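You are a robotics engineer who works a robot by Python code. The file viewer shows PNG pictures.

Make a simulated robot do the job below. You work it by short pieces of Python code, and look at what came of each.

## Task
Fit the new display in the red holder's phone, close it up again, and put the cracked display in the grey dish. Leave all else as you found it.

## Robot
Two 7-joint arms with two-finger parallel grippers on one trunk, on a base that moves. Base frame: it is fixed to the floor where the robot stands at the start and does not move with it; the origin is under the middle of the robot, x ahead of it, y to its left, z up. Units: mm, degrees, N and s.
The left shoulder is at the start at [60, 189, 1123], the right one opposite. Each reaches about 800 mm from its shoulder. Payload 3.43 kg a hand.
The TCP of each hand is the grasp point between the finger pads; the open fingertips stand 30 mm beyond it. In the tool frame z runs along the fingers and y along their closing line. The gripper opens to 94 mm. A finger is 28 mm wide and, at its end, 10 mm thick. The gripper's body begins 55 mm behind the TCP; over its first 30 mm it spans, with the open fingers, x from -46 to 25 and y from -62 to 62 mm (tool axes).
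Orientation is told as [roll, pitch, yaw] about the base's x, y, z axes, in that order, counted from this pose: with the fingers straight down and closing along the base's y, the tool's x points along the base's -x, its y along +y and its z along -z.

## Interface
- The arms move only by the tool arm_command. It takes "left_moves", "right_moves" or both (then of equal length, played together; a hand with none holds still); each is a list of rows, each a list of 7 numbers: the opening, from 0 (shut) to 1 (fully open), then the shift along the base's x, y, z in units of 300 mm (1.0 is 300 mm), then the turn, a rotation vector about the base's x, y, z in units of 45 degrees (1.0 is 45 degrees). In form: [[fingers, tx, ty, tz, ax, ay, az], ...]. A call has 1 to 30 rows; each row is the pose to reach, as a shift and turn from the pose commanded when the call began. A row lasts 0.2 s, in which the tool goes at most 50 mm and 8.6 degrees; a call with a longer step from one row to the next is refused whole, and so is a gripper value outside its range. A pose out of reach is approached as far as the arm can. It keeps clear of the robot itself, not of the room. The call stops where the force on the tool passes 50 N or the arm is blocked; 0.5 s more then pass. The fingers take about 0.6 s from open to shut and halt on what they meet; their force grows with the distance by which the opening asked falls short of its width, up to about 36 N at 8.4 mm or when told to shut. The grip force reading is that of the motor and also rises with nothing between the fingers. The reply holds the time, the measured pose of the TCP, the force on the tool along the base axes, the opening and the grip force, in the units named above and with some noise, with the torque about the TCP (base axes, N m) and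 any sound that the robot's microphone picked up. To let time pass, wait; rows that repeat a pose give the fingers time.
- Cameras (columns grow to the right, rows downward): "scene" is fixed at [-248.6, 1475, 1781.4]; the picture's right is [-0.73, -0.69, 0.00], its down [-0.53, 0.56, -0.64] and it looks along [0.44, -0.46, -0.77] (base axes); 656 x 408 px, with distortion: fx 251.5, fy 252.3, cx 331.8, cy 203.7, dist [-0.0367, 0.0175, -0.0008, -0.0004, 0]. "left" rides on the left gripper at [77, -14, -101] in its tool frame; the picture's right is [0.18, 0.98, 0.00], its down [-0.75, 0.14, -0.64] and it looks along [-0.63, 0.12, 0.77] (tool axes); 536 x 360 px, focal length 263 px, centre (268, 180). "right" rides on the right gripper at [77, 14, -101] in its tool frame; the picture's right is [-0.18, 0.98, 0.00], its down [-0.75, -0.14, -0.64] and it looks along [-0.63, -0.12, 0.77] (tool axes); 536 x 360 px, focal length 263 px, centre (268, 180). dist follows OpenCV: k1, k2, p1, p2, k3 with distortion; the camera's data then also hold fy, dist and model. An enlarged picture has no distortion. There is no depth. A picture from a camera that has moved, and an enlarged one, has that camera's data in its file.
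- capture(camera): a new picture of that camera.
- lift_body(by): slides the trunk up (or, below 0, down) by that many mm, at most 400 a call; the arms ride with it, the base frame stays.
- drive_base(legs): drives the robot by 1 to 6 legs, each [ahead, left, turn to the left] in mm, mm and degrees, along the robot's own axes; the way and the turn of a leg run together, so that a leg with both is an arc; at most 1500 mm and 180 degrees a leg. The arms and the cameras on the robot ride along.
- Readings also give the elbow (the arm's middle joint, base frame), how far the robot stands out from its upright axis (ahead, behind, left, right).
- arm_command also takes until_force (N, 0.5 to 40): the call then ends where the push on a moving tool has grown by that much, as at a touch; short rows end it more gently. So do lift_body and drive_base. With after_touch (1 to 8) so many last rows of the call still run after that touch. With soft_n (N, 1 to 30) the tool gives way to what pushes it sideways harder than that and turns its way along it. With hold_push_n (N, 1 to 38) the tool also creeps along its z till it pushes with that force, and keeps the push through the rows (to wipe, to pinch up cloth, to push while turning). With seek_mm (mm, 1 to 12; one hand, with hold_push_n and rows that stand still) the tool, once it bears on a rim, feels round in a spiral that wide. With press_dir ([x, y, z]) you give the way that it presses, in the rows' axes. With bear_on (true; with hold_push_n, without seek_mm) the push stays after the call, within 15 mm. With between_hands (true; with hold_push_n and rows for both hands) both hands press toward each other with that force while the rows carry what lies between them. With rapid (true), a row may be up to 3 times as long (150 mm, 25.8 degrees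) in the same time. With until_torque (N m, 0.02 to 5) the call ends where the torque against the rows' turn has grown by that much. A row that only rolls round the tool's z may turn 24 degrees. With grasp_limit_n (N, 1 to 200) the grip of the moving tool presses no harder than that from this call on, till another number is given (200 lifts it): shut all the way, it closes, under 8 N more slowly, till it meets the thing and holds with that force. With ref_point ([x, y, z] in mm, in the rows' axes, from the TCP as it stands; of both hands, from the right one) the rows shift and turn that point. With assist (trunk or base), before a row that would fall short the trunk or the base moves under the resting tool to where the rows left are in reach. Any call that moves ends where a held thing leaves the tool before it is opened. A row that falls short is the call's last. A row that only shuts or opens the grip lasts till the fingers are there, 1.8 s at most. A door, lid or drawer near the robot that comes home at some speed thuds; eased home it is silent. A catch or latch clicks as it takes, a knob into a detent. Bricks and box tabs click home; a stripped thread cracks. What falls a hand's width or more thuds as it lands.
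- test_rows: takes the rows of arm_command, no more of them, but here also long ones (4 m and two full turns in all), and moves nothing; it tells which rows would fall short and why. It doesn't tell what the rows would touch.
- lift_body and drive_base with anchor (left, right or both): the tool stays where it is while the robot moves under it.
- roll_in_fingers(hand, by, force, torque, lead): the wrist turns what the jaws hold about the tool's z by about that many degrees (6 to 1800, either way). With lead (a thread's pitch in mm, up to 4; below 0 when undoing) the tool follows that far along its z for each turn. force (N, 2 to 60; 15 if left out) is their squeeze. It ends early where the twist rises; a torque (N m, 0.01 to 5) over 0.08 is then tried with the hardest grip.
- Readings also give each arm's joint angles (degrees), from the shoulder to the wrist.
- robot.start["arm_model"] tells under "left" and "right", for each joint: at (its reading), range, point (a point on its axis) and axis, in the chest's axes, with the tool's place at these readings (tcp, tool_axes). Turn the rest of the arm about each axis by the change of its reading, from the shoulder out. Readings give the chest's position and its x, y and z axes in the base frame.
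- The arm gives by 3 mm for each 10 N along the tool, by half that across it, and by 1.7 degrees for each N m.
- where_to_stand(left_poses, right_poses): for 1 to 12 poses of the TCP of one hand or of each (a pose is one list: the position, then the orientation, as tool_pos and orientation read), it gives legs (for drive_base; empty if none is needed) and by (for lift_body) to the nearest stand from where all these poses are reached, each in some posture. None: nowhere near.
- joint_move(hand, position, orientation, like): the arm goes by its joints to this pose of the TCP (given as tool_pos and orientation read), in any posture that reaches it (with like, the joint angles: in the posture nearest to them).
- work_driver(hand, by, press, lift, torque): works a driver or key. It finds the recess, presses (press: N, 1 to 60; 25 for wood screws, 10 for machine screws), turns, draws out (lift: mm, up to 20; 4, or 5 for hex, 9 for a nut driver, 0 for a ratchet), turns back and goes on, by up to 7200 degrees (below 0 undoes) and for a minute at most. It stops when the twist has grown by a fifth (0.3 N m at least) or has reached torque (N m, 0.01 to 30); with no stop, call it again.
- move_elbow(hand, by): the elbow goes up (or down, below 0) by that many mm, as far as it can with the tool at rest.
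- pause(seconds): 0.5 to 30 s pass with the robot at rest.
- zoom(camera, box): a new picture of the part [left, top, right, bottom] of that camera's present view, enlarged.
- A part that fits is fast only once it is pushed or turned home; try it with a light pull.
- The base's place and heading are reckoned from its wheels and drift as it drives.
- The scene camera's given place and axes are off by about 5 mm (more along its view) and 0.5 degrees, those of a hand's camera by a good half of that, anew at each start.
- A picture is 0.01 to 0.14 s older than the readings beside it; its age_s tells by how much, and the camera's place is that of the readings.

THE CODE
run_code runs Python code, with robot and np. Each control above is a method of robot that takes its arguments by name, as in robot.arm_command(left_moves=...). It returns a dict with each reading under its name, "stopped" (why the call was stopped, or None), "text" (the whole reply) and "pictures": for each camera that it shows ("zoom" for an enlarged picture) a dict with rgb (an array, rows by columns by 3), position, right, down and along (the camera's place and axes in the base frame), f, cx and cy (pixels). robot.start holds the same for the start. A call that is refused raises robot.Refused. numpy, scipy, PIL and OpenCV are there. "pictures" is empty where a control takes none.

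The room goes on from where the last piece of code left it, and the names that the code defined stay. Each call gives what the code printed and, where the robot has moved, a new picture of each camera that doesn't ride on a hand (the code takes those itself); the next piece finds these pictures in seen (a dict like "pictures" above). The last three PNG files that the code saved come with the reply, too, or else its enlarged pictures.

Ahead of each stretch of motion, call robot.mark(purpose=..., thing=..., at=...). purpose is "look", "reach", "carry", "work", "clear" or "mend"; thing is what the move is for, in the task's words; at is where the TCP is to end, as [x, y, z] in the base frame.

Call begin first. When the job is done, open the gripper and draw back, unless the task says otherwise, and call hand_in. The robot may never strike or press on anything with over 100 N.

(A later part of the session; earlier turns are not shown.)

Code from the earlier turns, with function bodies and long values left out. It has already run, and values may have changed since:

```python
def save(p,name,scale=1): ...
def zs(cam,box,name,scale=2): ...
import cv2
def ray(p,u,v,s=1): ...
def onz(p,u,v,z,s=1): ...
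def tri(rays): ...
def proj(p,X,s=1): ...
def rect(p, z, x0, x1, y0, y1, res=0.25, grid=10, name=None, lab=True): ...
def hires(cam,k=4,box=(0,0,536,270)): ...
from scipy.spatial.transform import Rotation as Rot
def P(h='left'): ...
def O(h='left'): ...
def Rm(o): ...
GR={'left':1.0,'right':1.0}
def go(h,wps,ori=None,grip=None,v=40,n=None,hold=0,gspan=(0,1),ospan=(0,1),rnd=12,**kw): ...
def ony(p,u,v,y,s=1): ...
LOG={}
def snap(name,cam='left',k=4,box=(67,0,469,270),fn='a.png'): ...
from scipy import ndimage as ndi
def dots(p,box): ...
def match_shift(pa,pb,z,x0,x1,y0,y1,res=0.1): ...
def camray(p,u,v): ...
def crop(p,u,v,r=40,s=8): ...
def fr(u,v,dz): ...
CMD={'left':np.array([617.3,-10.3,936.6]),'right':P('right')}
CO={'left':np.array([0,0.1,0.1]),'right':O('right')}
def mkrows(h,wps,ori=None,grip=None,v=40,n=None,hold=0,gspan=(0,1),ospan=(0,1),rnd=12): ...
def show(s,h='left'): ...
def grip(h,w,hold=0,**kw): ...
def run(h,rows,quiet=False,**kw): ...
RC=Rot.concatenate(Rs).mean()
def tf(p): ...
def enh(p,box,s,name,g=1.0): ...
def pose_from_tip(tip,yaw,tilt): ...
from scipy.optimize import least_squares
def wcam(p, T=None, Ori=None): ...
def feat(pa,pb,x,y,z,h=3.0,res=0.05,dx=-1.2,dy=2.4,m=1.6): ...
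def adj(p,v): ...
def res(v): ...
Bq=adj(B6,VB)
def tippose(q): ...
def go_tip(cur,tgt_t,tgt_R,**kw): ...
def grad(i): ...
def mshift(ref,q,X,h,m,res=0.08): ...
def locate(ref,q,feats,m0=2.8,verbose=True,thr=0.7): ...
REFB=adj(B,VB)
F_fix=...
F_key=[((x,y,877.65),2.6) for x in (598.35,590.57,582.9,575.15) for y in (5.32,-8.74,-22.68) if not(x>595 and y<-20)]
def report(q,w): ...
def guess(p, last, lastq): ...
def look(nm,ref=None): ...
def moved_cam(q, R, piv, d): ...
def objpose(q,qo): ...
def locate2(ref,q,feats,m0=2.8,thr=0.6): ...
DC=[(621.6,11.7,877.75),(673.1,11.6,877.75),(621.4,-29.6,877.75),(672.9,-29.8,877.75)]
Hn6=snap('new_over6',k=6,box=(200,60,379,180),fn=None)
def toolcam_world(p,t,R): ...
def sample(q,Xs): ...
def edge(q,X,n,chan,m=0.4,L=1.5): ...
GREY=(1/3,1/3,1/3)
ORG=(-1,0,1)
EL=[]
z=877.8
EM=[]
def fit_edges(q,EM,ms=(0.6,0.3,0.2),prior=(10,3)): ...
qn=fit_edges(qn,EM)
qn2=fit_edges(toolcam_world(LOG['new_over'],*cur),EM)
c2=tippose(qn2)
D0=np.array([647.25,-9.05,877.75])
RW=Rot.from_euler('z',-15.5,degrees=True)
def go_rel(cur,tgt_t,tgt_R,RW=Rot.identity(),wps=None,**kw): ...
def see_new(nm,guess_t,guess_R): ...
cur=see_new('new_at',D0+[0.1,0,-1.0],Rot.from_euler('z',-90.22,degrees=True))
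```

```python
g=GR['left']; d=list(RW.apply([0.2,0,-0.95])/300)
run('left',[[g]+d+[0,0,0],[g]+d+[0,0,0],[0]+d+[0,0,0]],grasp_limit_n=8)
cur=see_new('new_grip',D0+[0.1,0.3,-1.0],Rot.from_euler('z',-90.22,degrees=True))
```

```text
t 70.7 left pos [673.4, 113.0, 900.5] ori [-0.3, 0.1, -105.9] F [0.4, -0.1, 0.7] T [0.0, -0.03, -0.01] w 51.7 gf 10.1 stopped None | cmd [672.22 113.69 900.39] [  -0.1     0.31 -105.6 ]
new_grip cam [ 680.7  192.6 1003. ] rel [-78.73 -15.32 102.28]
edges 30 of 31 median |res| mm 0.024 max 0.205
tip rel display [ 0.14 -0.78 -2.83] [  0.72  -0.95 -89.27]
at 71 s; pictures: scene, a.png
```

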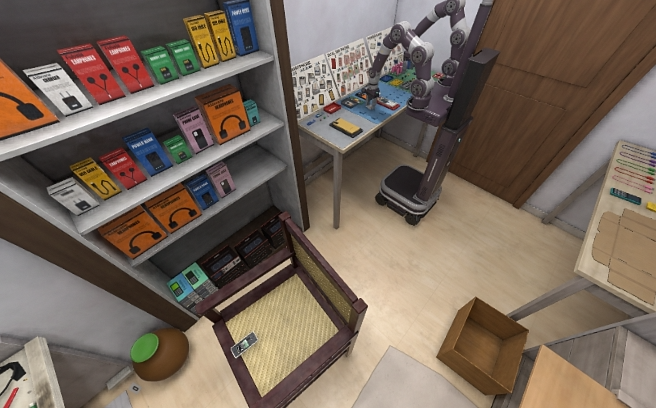

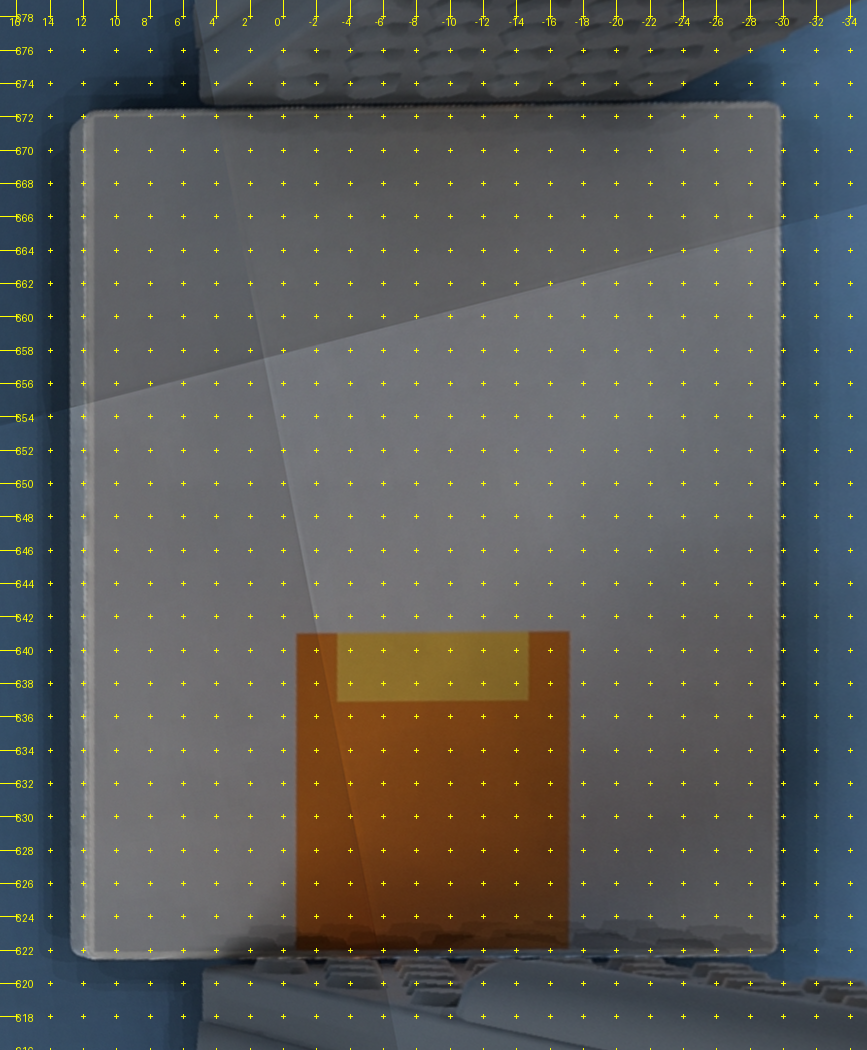

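```python
EM1=[e for e in EM if not(abs(e[1][0])>0.5 and -24<e[0][1]<6 and (e[0][0]>670 or e[0][0]<623))]
EM0=[e for e in EM1 if e[2]==ORG]
def fit_new(H,t,R):
    q=toolcam_world(H,t,R)
    # translation first, from the flex
    for it in range(2):
        dx=np.median([edge(q,X,n,ch,m=1.2)[0]*n[0] for X,n,ch in EM0 if n[0]]); dy=np.median([edge(q,X,n,ch,m=1.2)[0]*n[1] for X,n,ch in EM0 if n[1]])
        q=adj(q,np.array([-dx,-dy,0,0,0,0]))
    q=fit_edges(q,EM1,ms=(0.25,0.2,0.15)); c=tippose(q); print('tip rel display',c[0]-D0,c[1].as_euler('xyz',degrees=True)); return q
q=fit_new(LOG['new_grip'],D0+[0.1,0.3,-1.0],Rot.from_euler('xyz',[0.1,0,-90.22],degrees=True))
INH=tippose(q)
rect(q,877.75,616,679,-35,17,0.06,2,'a.png');
q=fit_edges(q,EM,ms=(0.15,0.15)); c=tippose(q); print('tip rel display',c[0]-D0,c[1].as_euler('xyz',degrees=True))
```

```text
edges 24 of 24 median |res| mm 0.008 max 0.032
tip rel display [ 0.13  0.07 -1.35] [ -0.1    0.2  -89.86]
edges 31 of 31 median |res| mm 0.008 max 0.034
tip rel display [ 0.14  0.06 -1.37] [ -0.11   0.18 -89.87]
at 71 s; pictures: a.png
```

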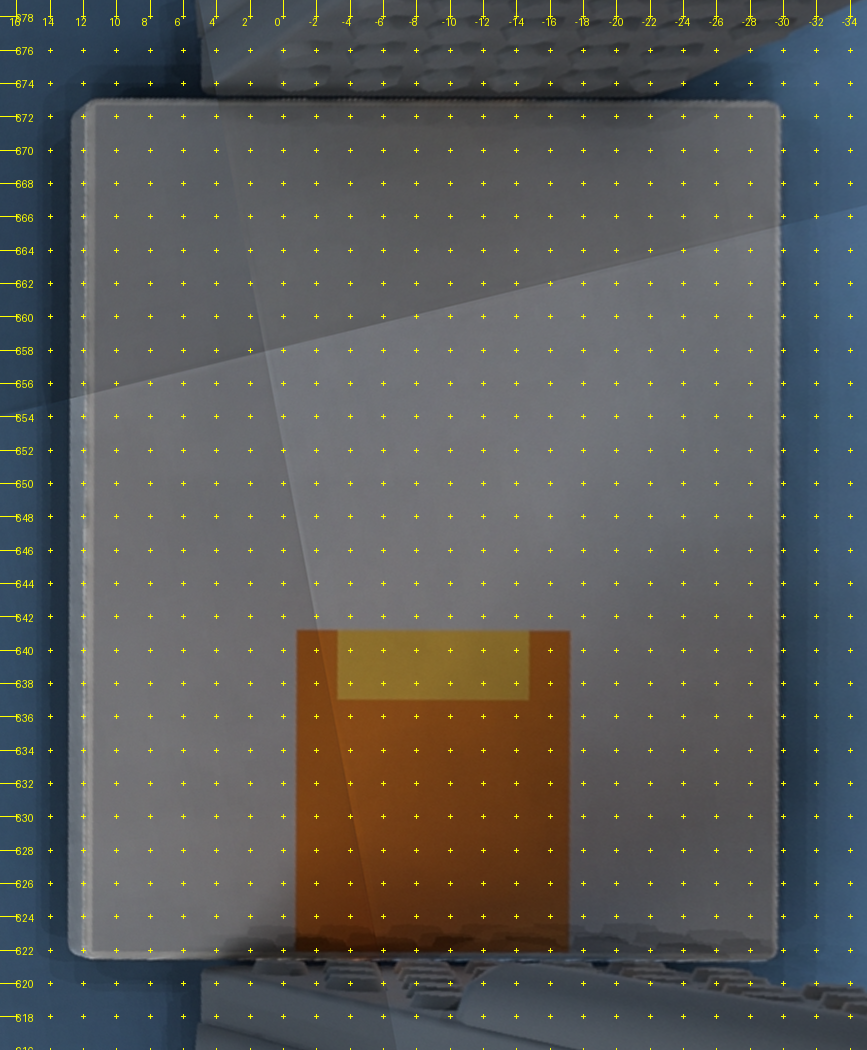

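```python
c=CMD['left'].copy()
tg=np.array([646.25,-9.5,914.3])
robot.mark(purpose='carry',thing='new display',at=[646.25,-9.5,907.6])
go('left',[[c[0],c[1],932],[tg[0],tg[1],932],tg],ori=[0.1,0.4,-89.65],rnd=14,v=28,ospan=(0.15,0.8),hold=1)
def see_ins(nm):
    H=snap(nm,fn='a.png')
    q=locate(REFB,wcam(H),F_fix+F_key); cur=tippose(q); print('tip',cur[0],cur[1].as_euler('xyz',degrees=True))
    qo=fit_new(H,*INH); fn,R=objpose(q,qo); print('display turn',R.as_euler('xyz',degrees=True))
    for X in DC: print('  corner off',fn(X)-np.array(X))
    return cur,tippose(qo),q
cur,inh,q=see_ins('ins1')
```

```text
t 72.8 left pos [647.1, -8.0, 914.2] ori [-0.3, 0.5, -89.9] F [-0.2, 0.3, -0.2] T [-0.01, -0.02, -0.02] w 51.7 gf 9.8 stopped None | cmd [646.25  -9.5  914.3 ] [  0.1    0.4  -89.65]
ins1 cam [ 632.3   68.4 1018.7] rel [-77.33 -15.21 103.75]
located with 16 of 23 rms px 0.39
tip [646.89  -8.35 886.24] [  0.09   0.21 -89.9 ]
edges 24 of 24 median |res| mm 0.009 max 0.021
tip rel display [ 0.15  0.06 -1.31] [ -0.2    0.08 -89.9 ]
display turn [ 0.13 -0.29  0.  ]
  corner off [-0.52  0.64  9.72]
  corner off [-0.52  0.64  9.98]
  corner off [-0.52  0.64  9.62]
  corner off [-0.52  0.64  9.88]
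at 73 s; pictures: scene, a.png
```

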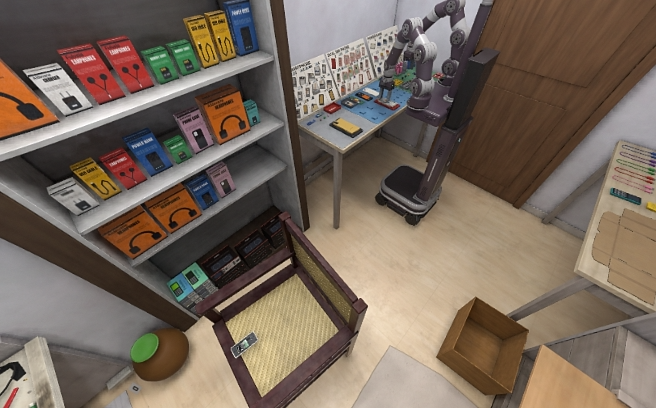

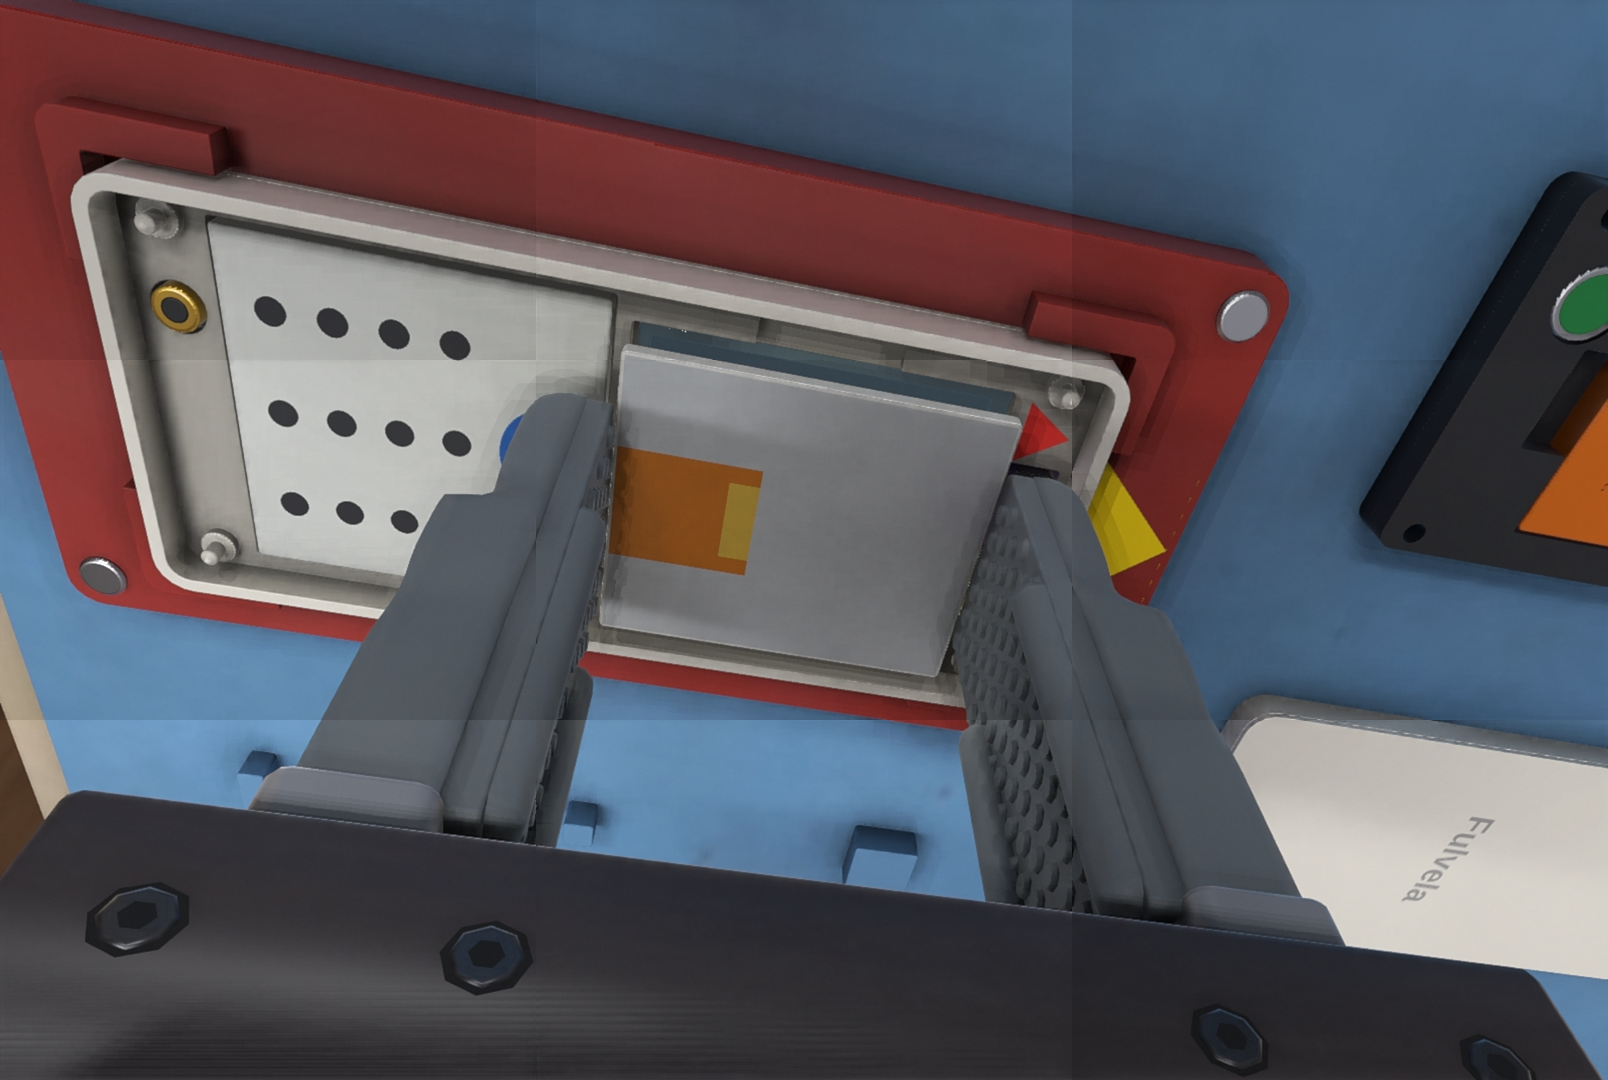

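```python
go_rel(cur,inh[0]+[0,0,2.2],inh[1],wps=[[0,0,3.5]],n=4,hold=1,rnd=1)
cur,inh,q=see_ins('ins2')
q2=locate(REFB,q,F_fix,m0=1.0); print(tippose(q2)[0])
```

```text
shift [ 0.66 -0.57 -7.6 ] turn [-0.13  0.29 -0.01]
t 74.0 left pos [646.9, -10.2, 907.8] ori [-0.1, 0.3, -89.9] F [0.2, -0.5, 2.6] T [0.01, -0.05, 0.01] w 51.7 gf 10.3 stopped None | cmd [646.91 -10.07 906.7 ] [ -0.19   0.27 -89.66]
ins2 cam [ 633.1   66.5 1009.9] rel [-77.26 -13.84 101.67]
located with 16 of 23 rms px 0.3
tip [648.64  -9.47 877.87] [  0.14   0.25 -89.98]
edges 24 of 24 median |res| mm 0.009 max 0.026
tip rel display [ 0.15  0.05 -1.33] [ -0.2    0.07 -89.91]
display turn [ 0.18 -0.34 -0.08]
  corner off [ 1.25 -0.44  1.36]
  corner off [ 1.25 -0.51  1.66]
  corner off [ 1.2  -0.44  1.22]
  corner off [ 1.2  -0.51  1.53]
located with 5 of 12 rms px 0.46
[648.78  -9.44 877.61]
at 74 s; pictures: scene, a.png
```

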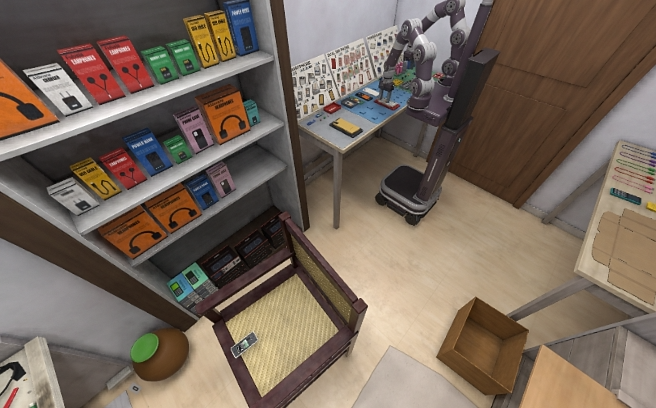

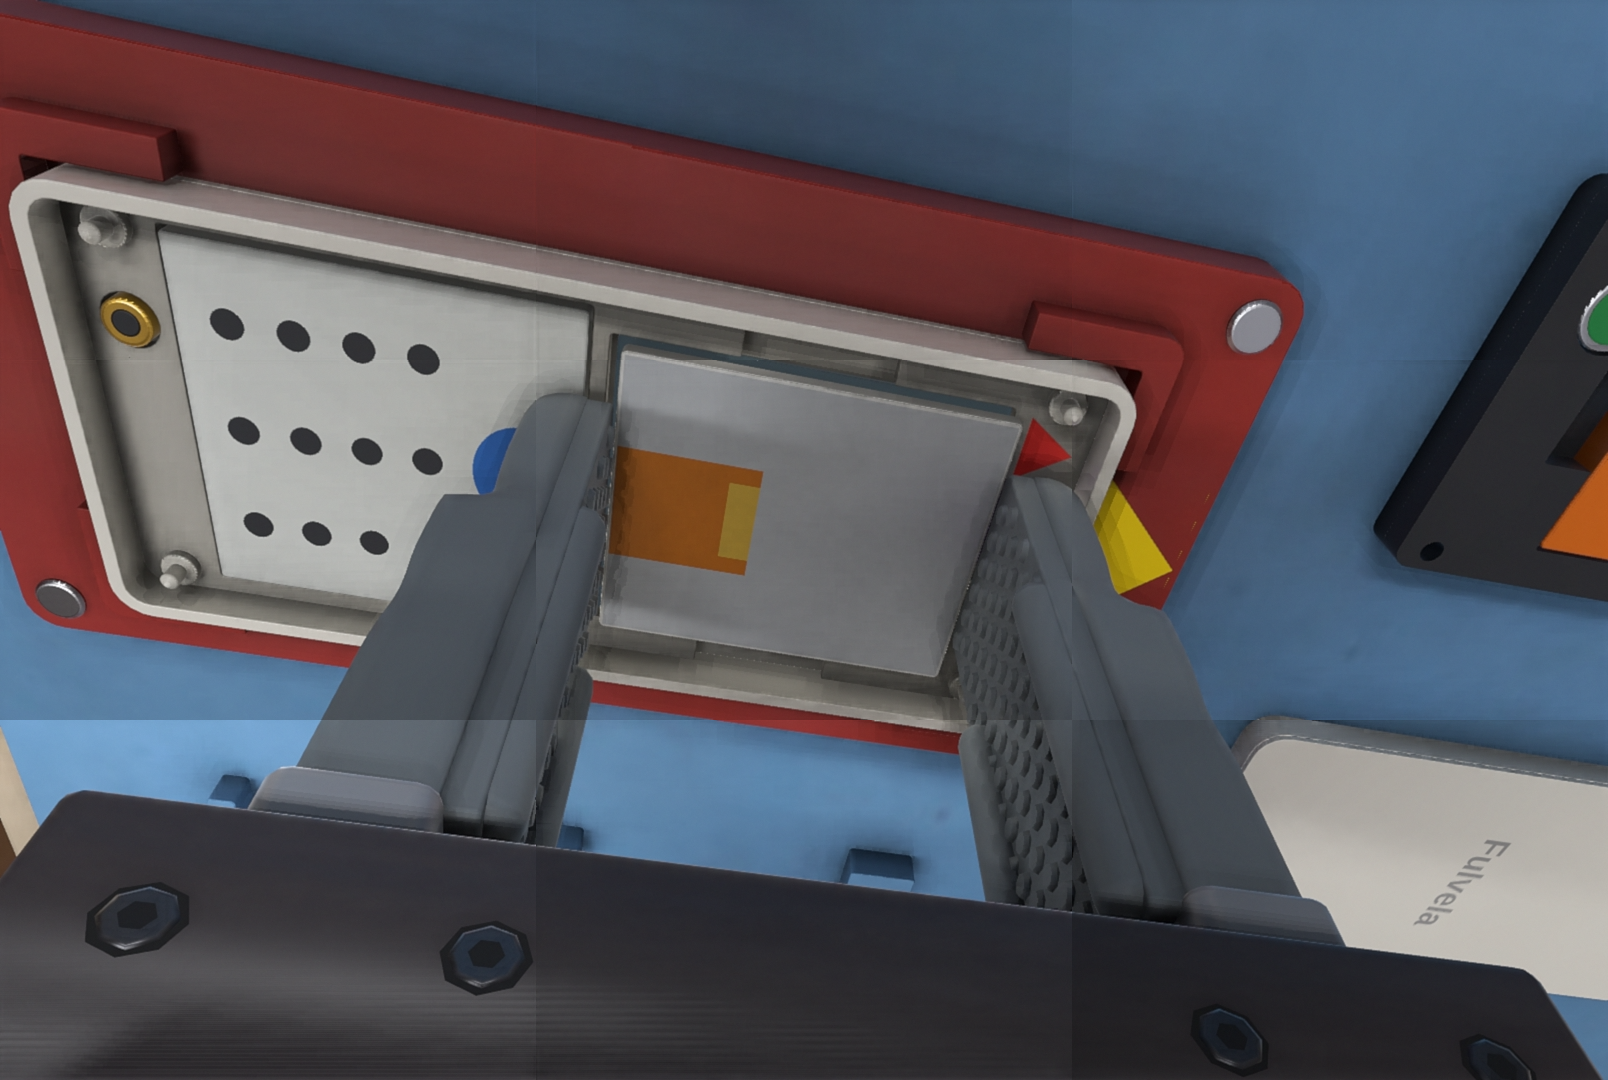

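```python
c=CMD['left'].copy()
robot.mark(purpose='work',thing='new display',at=(c+[-1.3,0.45,0.3]).tolist())
go('left',[c+[-1.3,0.45,0.6]],n=3,hold=2)
cur,inh,q=see_ins('ins3')
```

```text
t 75.1 left pos [646.4, -9.2, 907.5] ori [-0.2, 0.3, -89.9] F [0.6, 0.3, 0.0] T [-0.02, 0.02, -0.01] w 51.7 gf 10.1 stopped None | cmd [645.61  -9.62 907.3 ] [ -0.19   0.27 -89.66]
ins3 cam [ 632.5   68.4 1009.7] rel [-78.16 -14.12 101.74]
located with 16 of 23 rms px 0.44
tip [646.83  -8.98 877.99] [  0.01   0.35 -90.02]
edges 24 of 24 median |res| mm 0.008 max 0.022
tip rel display [ 0.15  0.06 -1.31] [ -0.2    0.08 -89.9 ]
display turn [ 0.27 -0.21 -0.12]
  corner off [-0.53  0.06  1.55]
  corner off [-0.53 -0.05  1.74]
  corner off [-0.62  0.06  1.36]
  corner off [-0.62 -0.05  1.54]
at 75 s; pictures: scene, a.png
```

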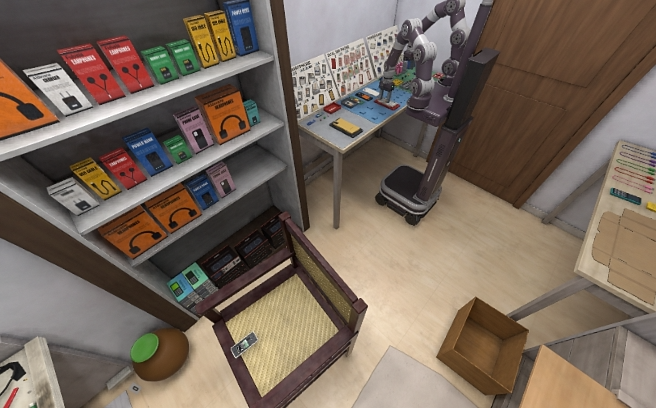

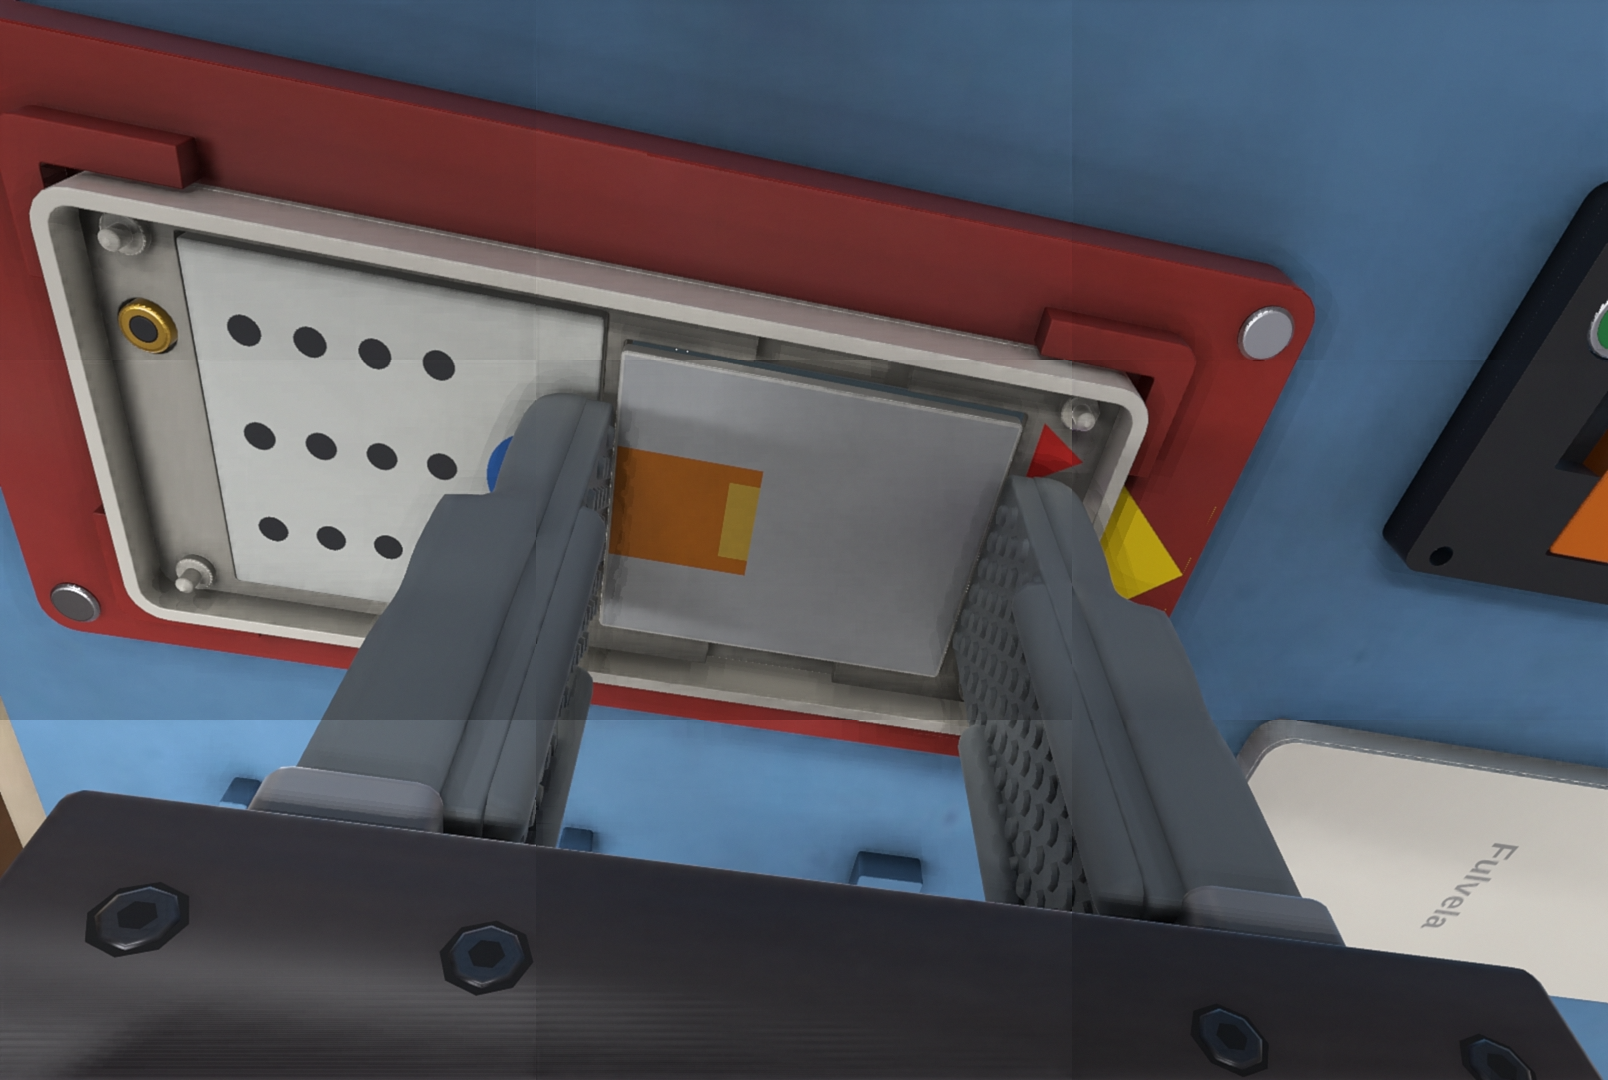

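```python
c=CMD['left'].copy()
go('left',[c+[0.42,0,-0.4]],n=2,hold=2)
cur,inh,q=see_ins('ins4')
```

```text
t 76.2 left pos [648.1, -10.0, 906.7] ori [-0.4, 0.0, -90.0] F [0.5, 0.4, 3.0] T [-0.04, -0.1, 0.04] w 51.7 gf 9.6 stopped None | cmd [646.03  -9.62 906.9 ] [ -0.19   0.27 -89.66]
ins4 cam [ 632.2   68.  1008.5] rel [-78.   -16.61 101.69]
located with 16 of 23 rms px 0.37
tip [647.5   -9.84 877.89] [  0.06   0.31 -89.94]
edges 24 of 24 median |res| mm 0.008 max 0.021
tip rel display [ 0.15  0.06 -1.32] [ -0.2    0.08 -89.91]
display turn [ 0.23 -0.26 -0.03]
  corner off [ 0.1  -0.84  1.43]
  corner off [ 0.1  -0.87  1.66]
  corner off [ 0.08 -0.84  1.26]
  corner off [ 0.07 -0.87  1.49]
at 76 s; pictures: scene, a.png
```

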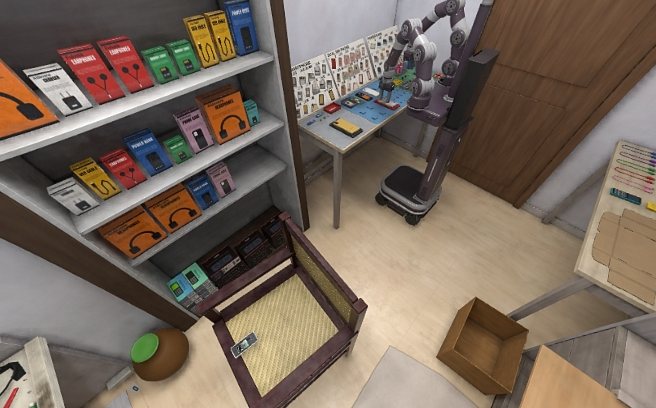

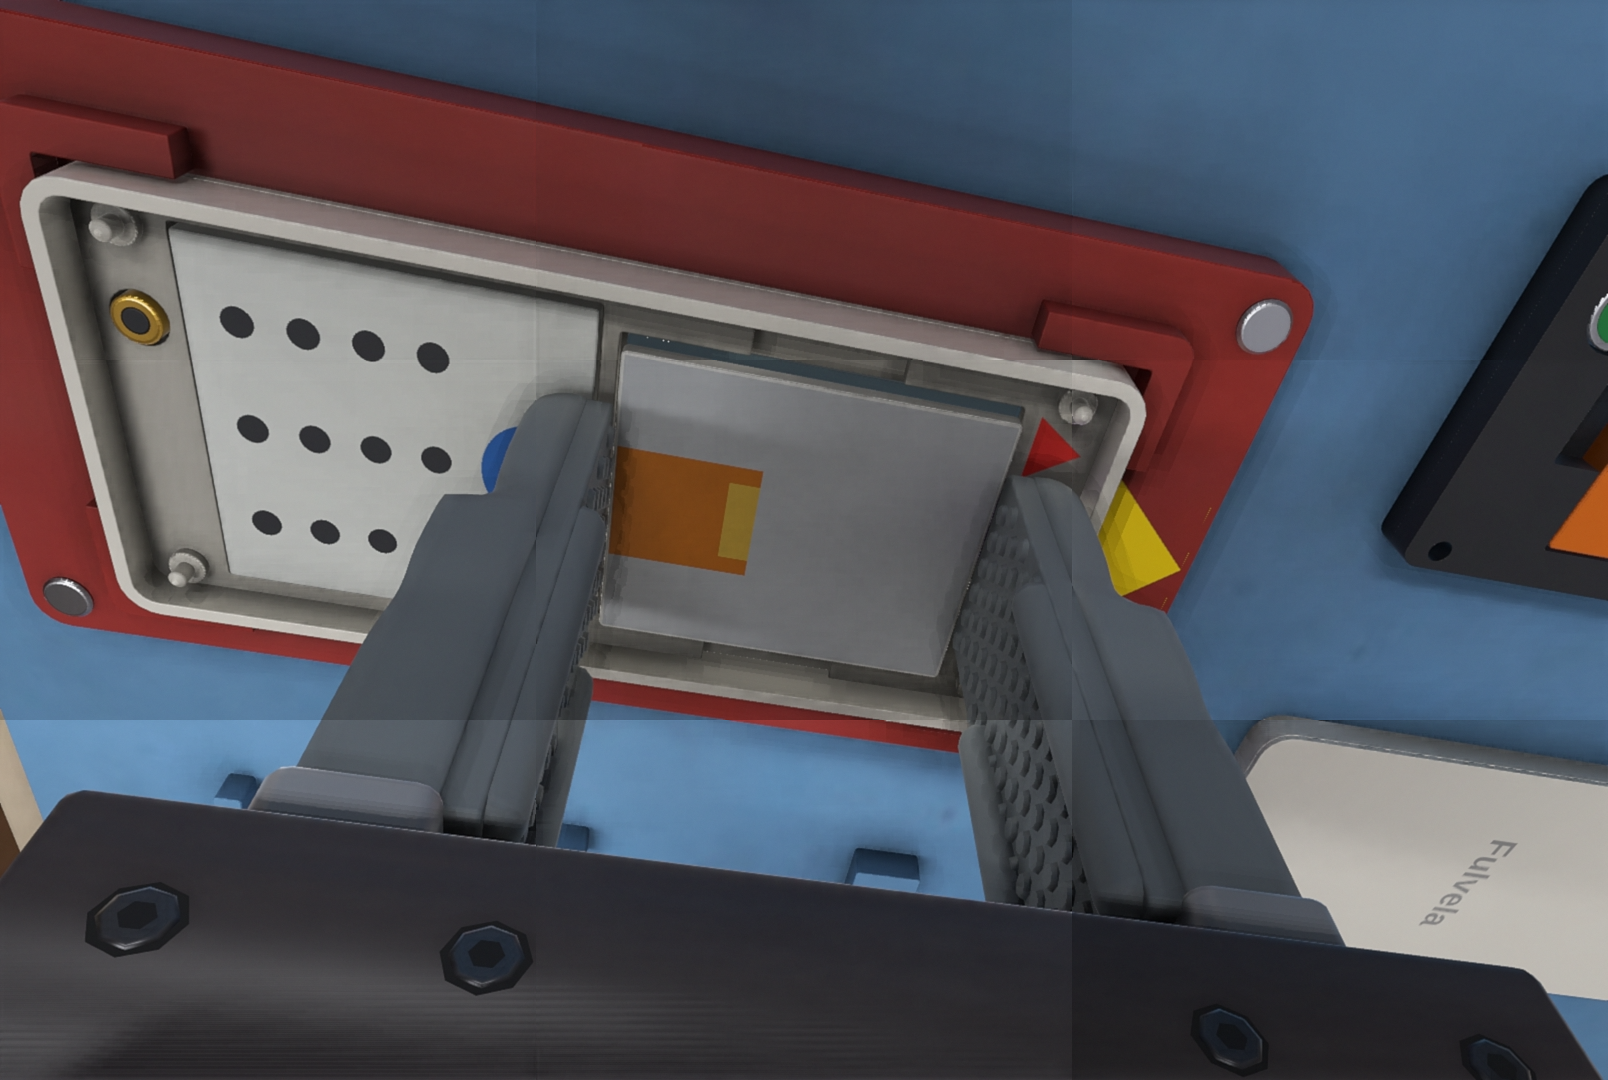

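```python
c=CMD['left'].copy()
go('left',[c+[0,0.6,0.3]],n=2,hold=2)
cur,inh,q=see_ins('ins5')
```

```text
t 77.0 left pos [647.0, -9.7, 906.9] ori [-0.4, -0.1, -90.1] F [0.4, -1.6, 2.2] T [-0.04, -0.07, -0.05] w 51.7 gf 9.8 stopped None | cmd [646.03  -9.02 907.2 ] [ -0.19   0.27 -89.66]
ins5 cam [ 634.5   69.4 1009.6] rel [-78.9  -13.36 102.75]
located with 16 of 23 rms px 0.35
tip [647.37  -9.33 877.93] [ -0.16  -0.02 -90.  ]
edges 24 of 24 median |res| mm 0.009 max 0.02
tip rel display [ 0.15  0.05 -1.32] [ -0.22   0.08 -89.91]
display turn [-0.09 -0.06 -0.09]
  corner off [-0.   -0.29  1.43]
  corner off [-0.   -0.37  1.49]
  corner off [-0.07 -0.29  1.5 ]
  corner off [-0.07 -0.37  1.56]
at 77 s; pictures: scene, a.png
```

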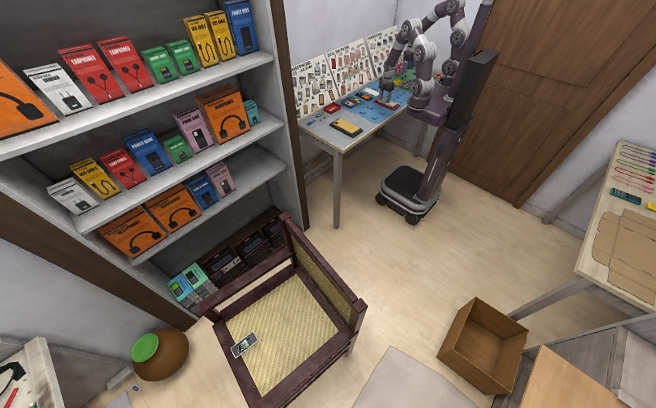

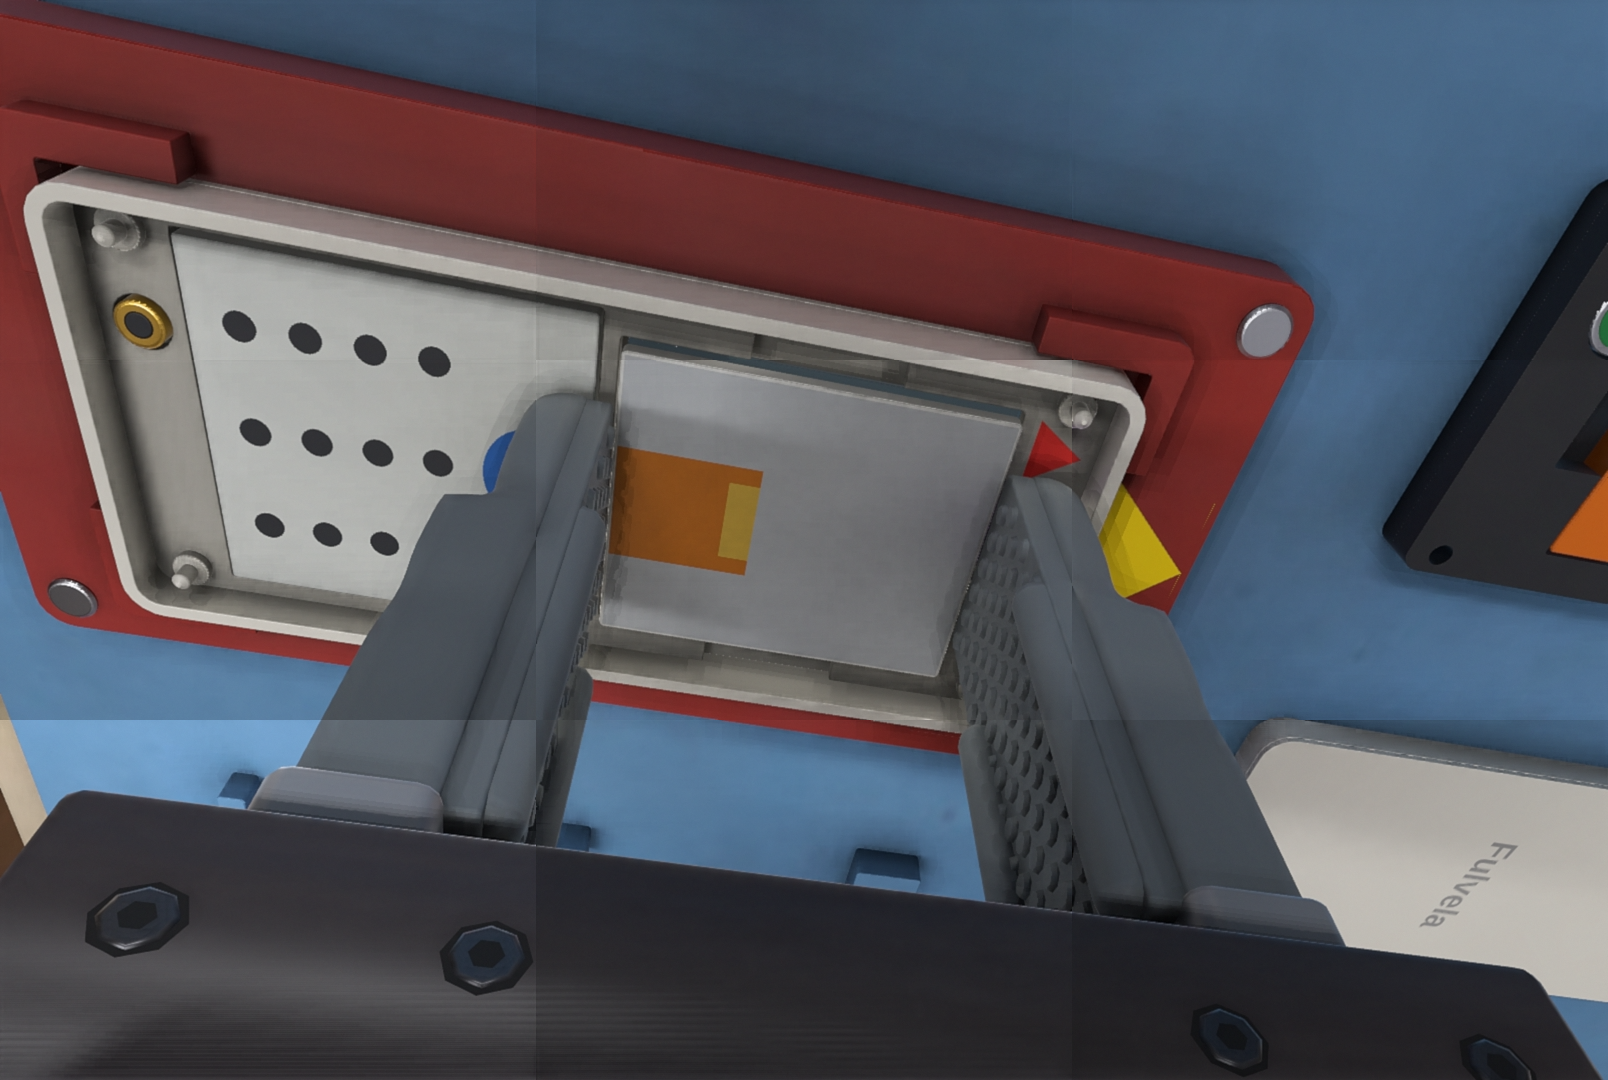

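```python
c=CMD['left'].copy()
go('left',[c+[0,0.1,0.4]],n=1,hold=1)
cur,inh,q=see_ins('ins6')
```

```text
t 77.5 left pos [646.9, -9.6, 906.9] ori [-0.4, -0.1, -90.1] F [1.8, -1.0, 2.7] T [-0.03, -0.13, -0.03] w 51.7 gf 10.4 stopped None | cmd [646.03  -8.92 907.6 ] [ -0.19   0.27 -89.66]
ins6 cam [ 634.5   69.5 1009.6] rel [-78.9  -13.26 102.75]
located with 16 of 23 rms px 0.34
tip [647.32  -9.24 877.92] [ -0.16  -0.04 -90.03]
edges 24 of 24 median |res| mm 0.007 max 0.022
tip rel display [ 0.15  0.05 -1.33] [ -0.19   0.06 -89.9 ]
display turn [-0.11 -0.03 -0.12]
  corner off [-0.03 -0.18  1.45]
  corner off [-0.03 -0.29  1.47]
  corner off [-0.12 -0.18  1.52]
  corner off [-0.12 -0.29  1.55]
at 78 s; pictures: scene, a.png
```

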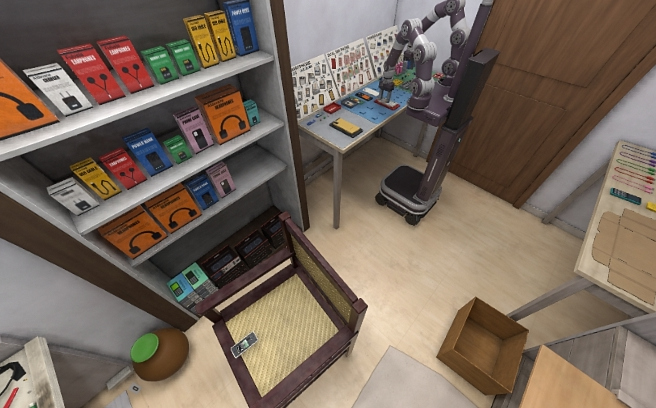

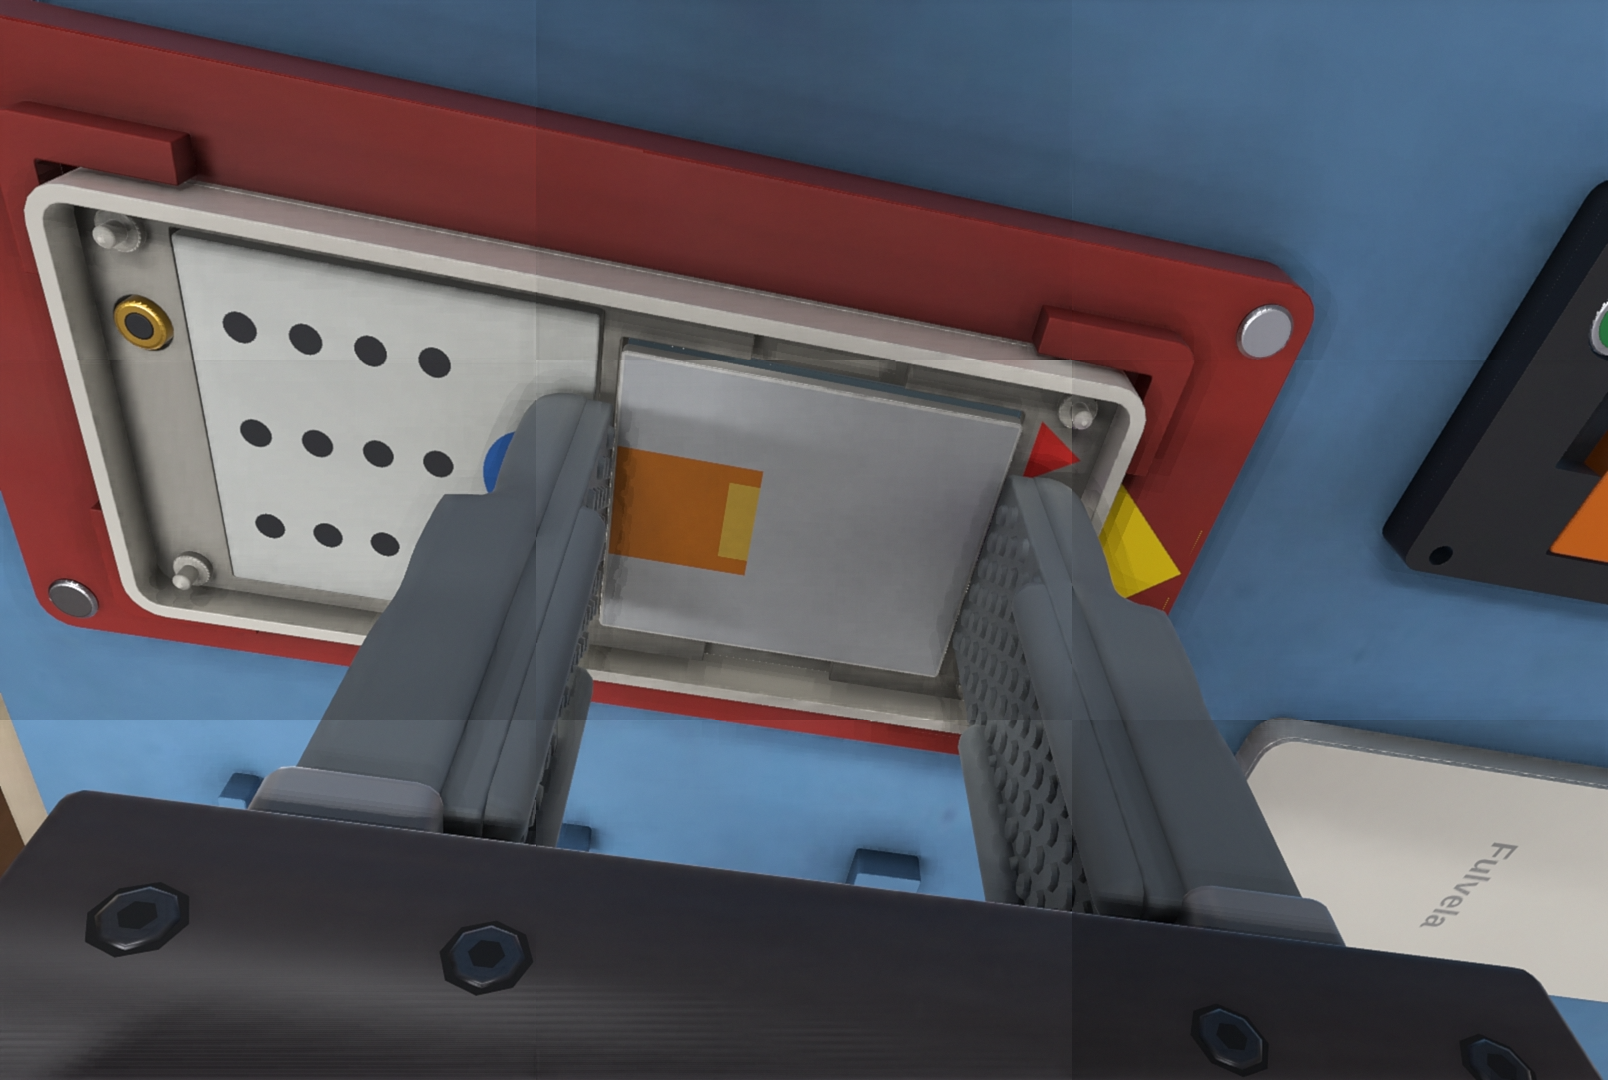

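```python
robot.mark(purpose='clear',thing='new display',at=(CMD['left']+[0,0,0]).tolist())
grip('left',54.9,hold=1)
H=snap('ins7',fn='a.png')
q=locate(REFB,wcam(H),F_fix+F_key); cur=tippose(q); print('tip',cur[0],cur[1].as_euler('xyz',degrees=True))
qo=fit_new(H,*cur); fn,R=objpose(q,qo); print('display turn',R.as_euler('xyz',degrees=True))
for X in DC: print('  corner off',fn(X)-np.array(X))
rect(q,877.75,610,690,-40,22,0.07,5,'b.png');
```

```text
t 78.1 left pos [646.6, -9.3, 907.1] ori [-0.3, 0.0, -90.1] F [-1.6, -0.9, 1.3] T [-0.01, -0.06, -0.02] w 55.2 gf 0.1 stopped None | cmd [646.03  -8.92 907.6 ] [ -0.19   0.27 -89.66]
ins7 cam [ 632.    68.9 1009.7] rel [-78.17 -15.27 102.52]
located with 17 of 23 rms px 0.34
tip [646.88  -9.18 877.85] [ -0.12   0.03 -90.07]
edges 24 of 24 median |res| mm 0.007 max 0.021
tip rel display [-0.17  0.11  0.12] [ -0.01  -0.23 -90.07]
display turn [ 0.26  0.11 -0.  ]
  corner off [-0.2  -0.24  0.12]
  corner off [-0.2  -0.24  0.02]
  corner off [-0.2  -0.24 -0.07]
  corner off [-0.2  -0.24 -0.17]
at 78 s; pictures: scene, a.png, b.png
```

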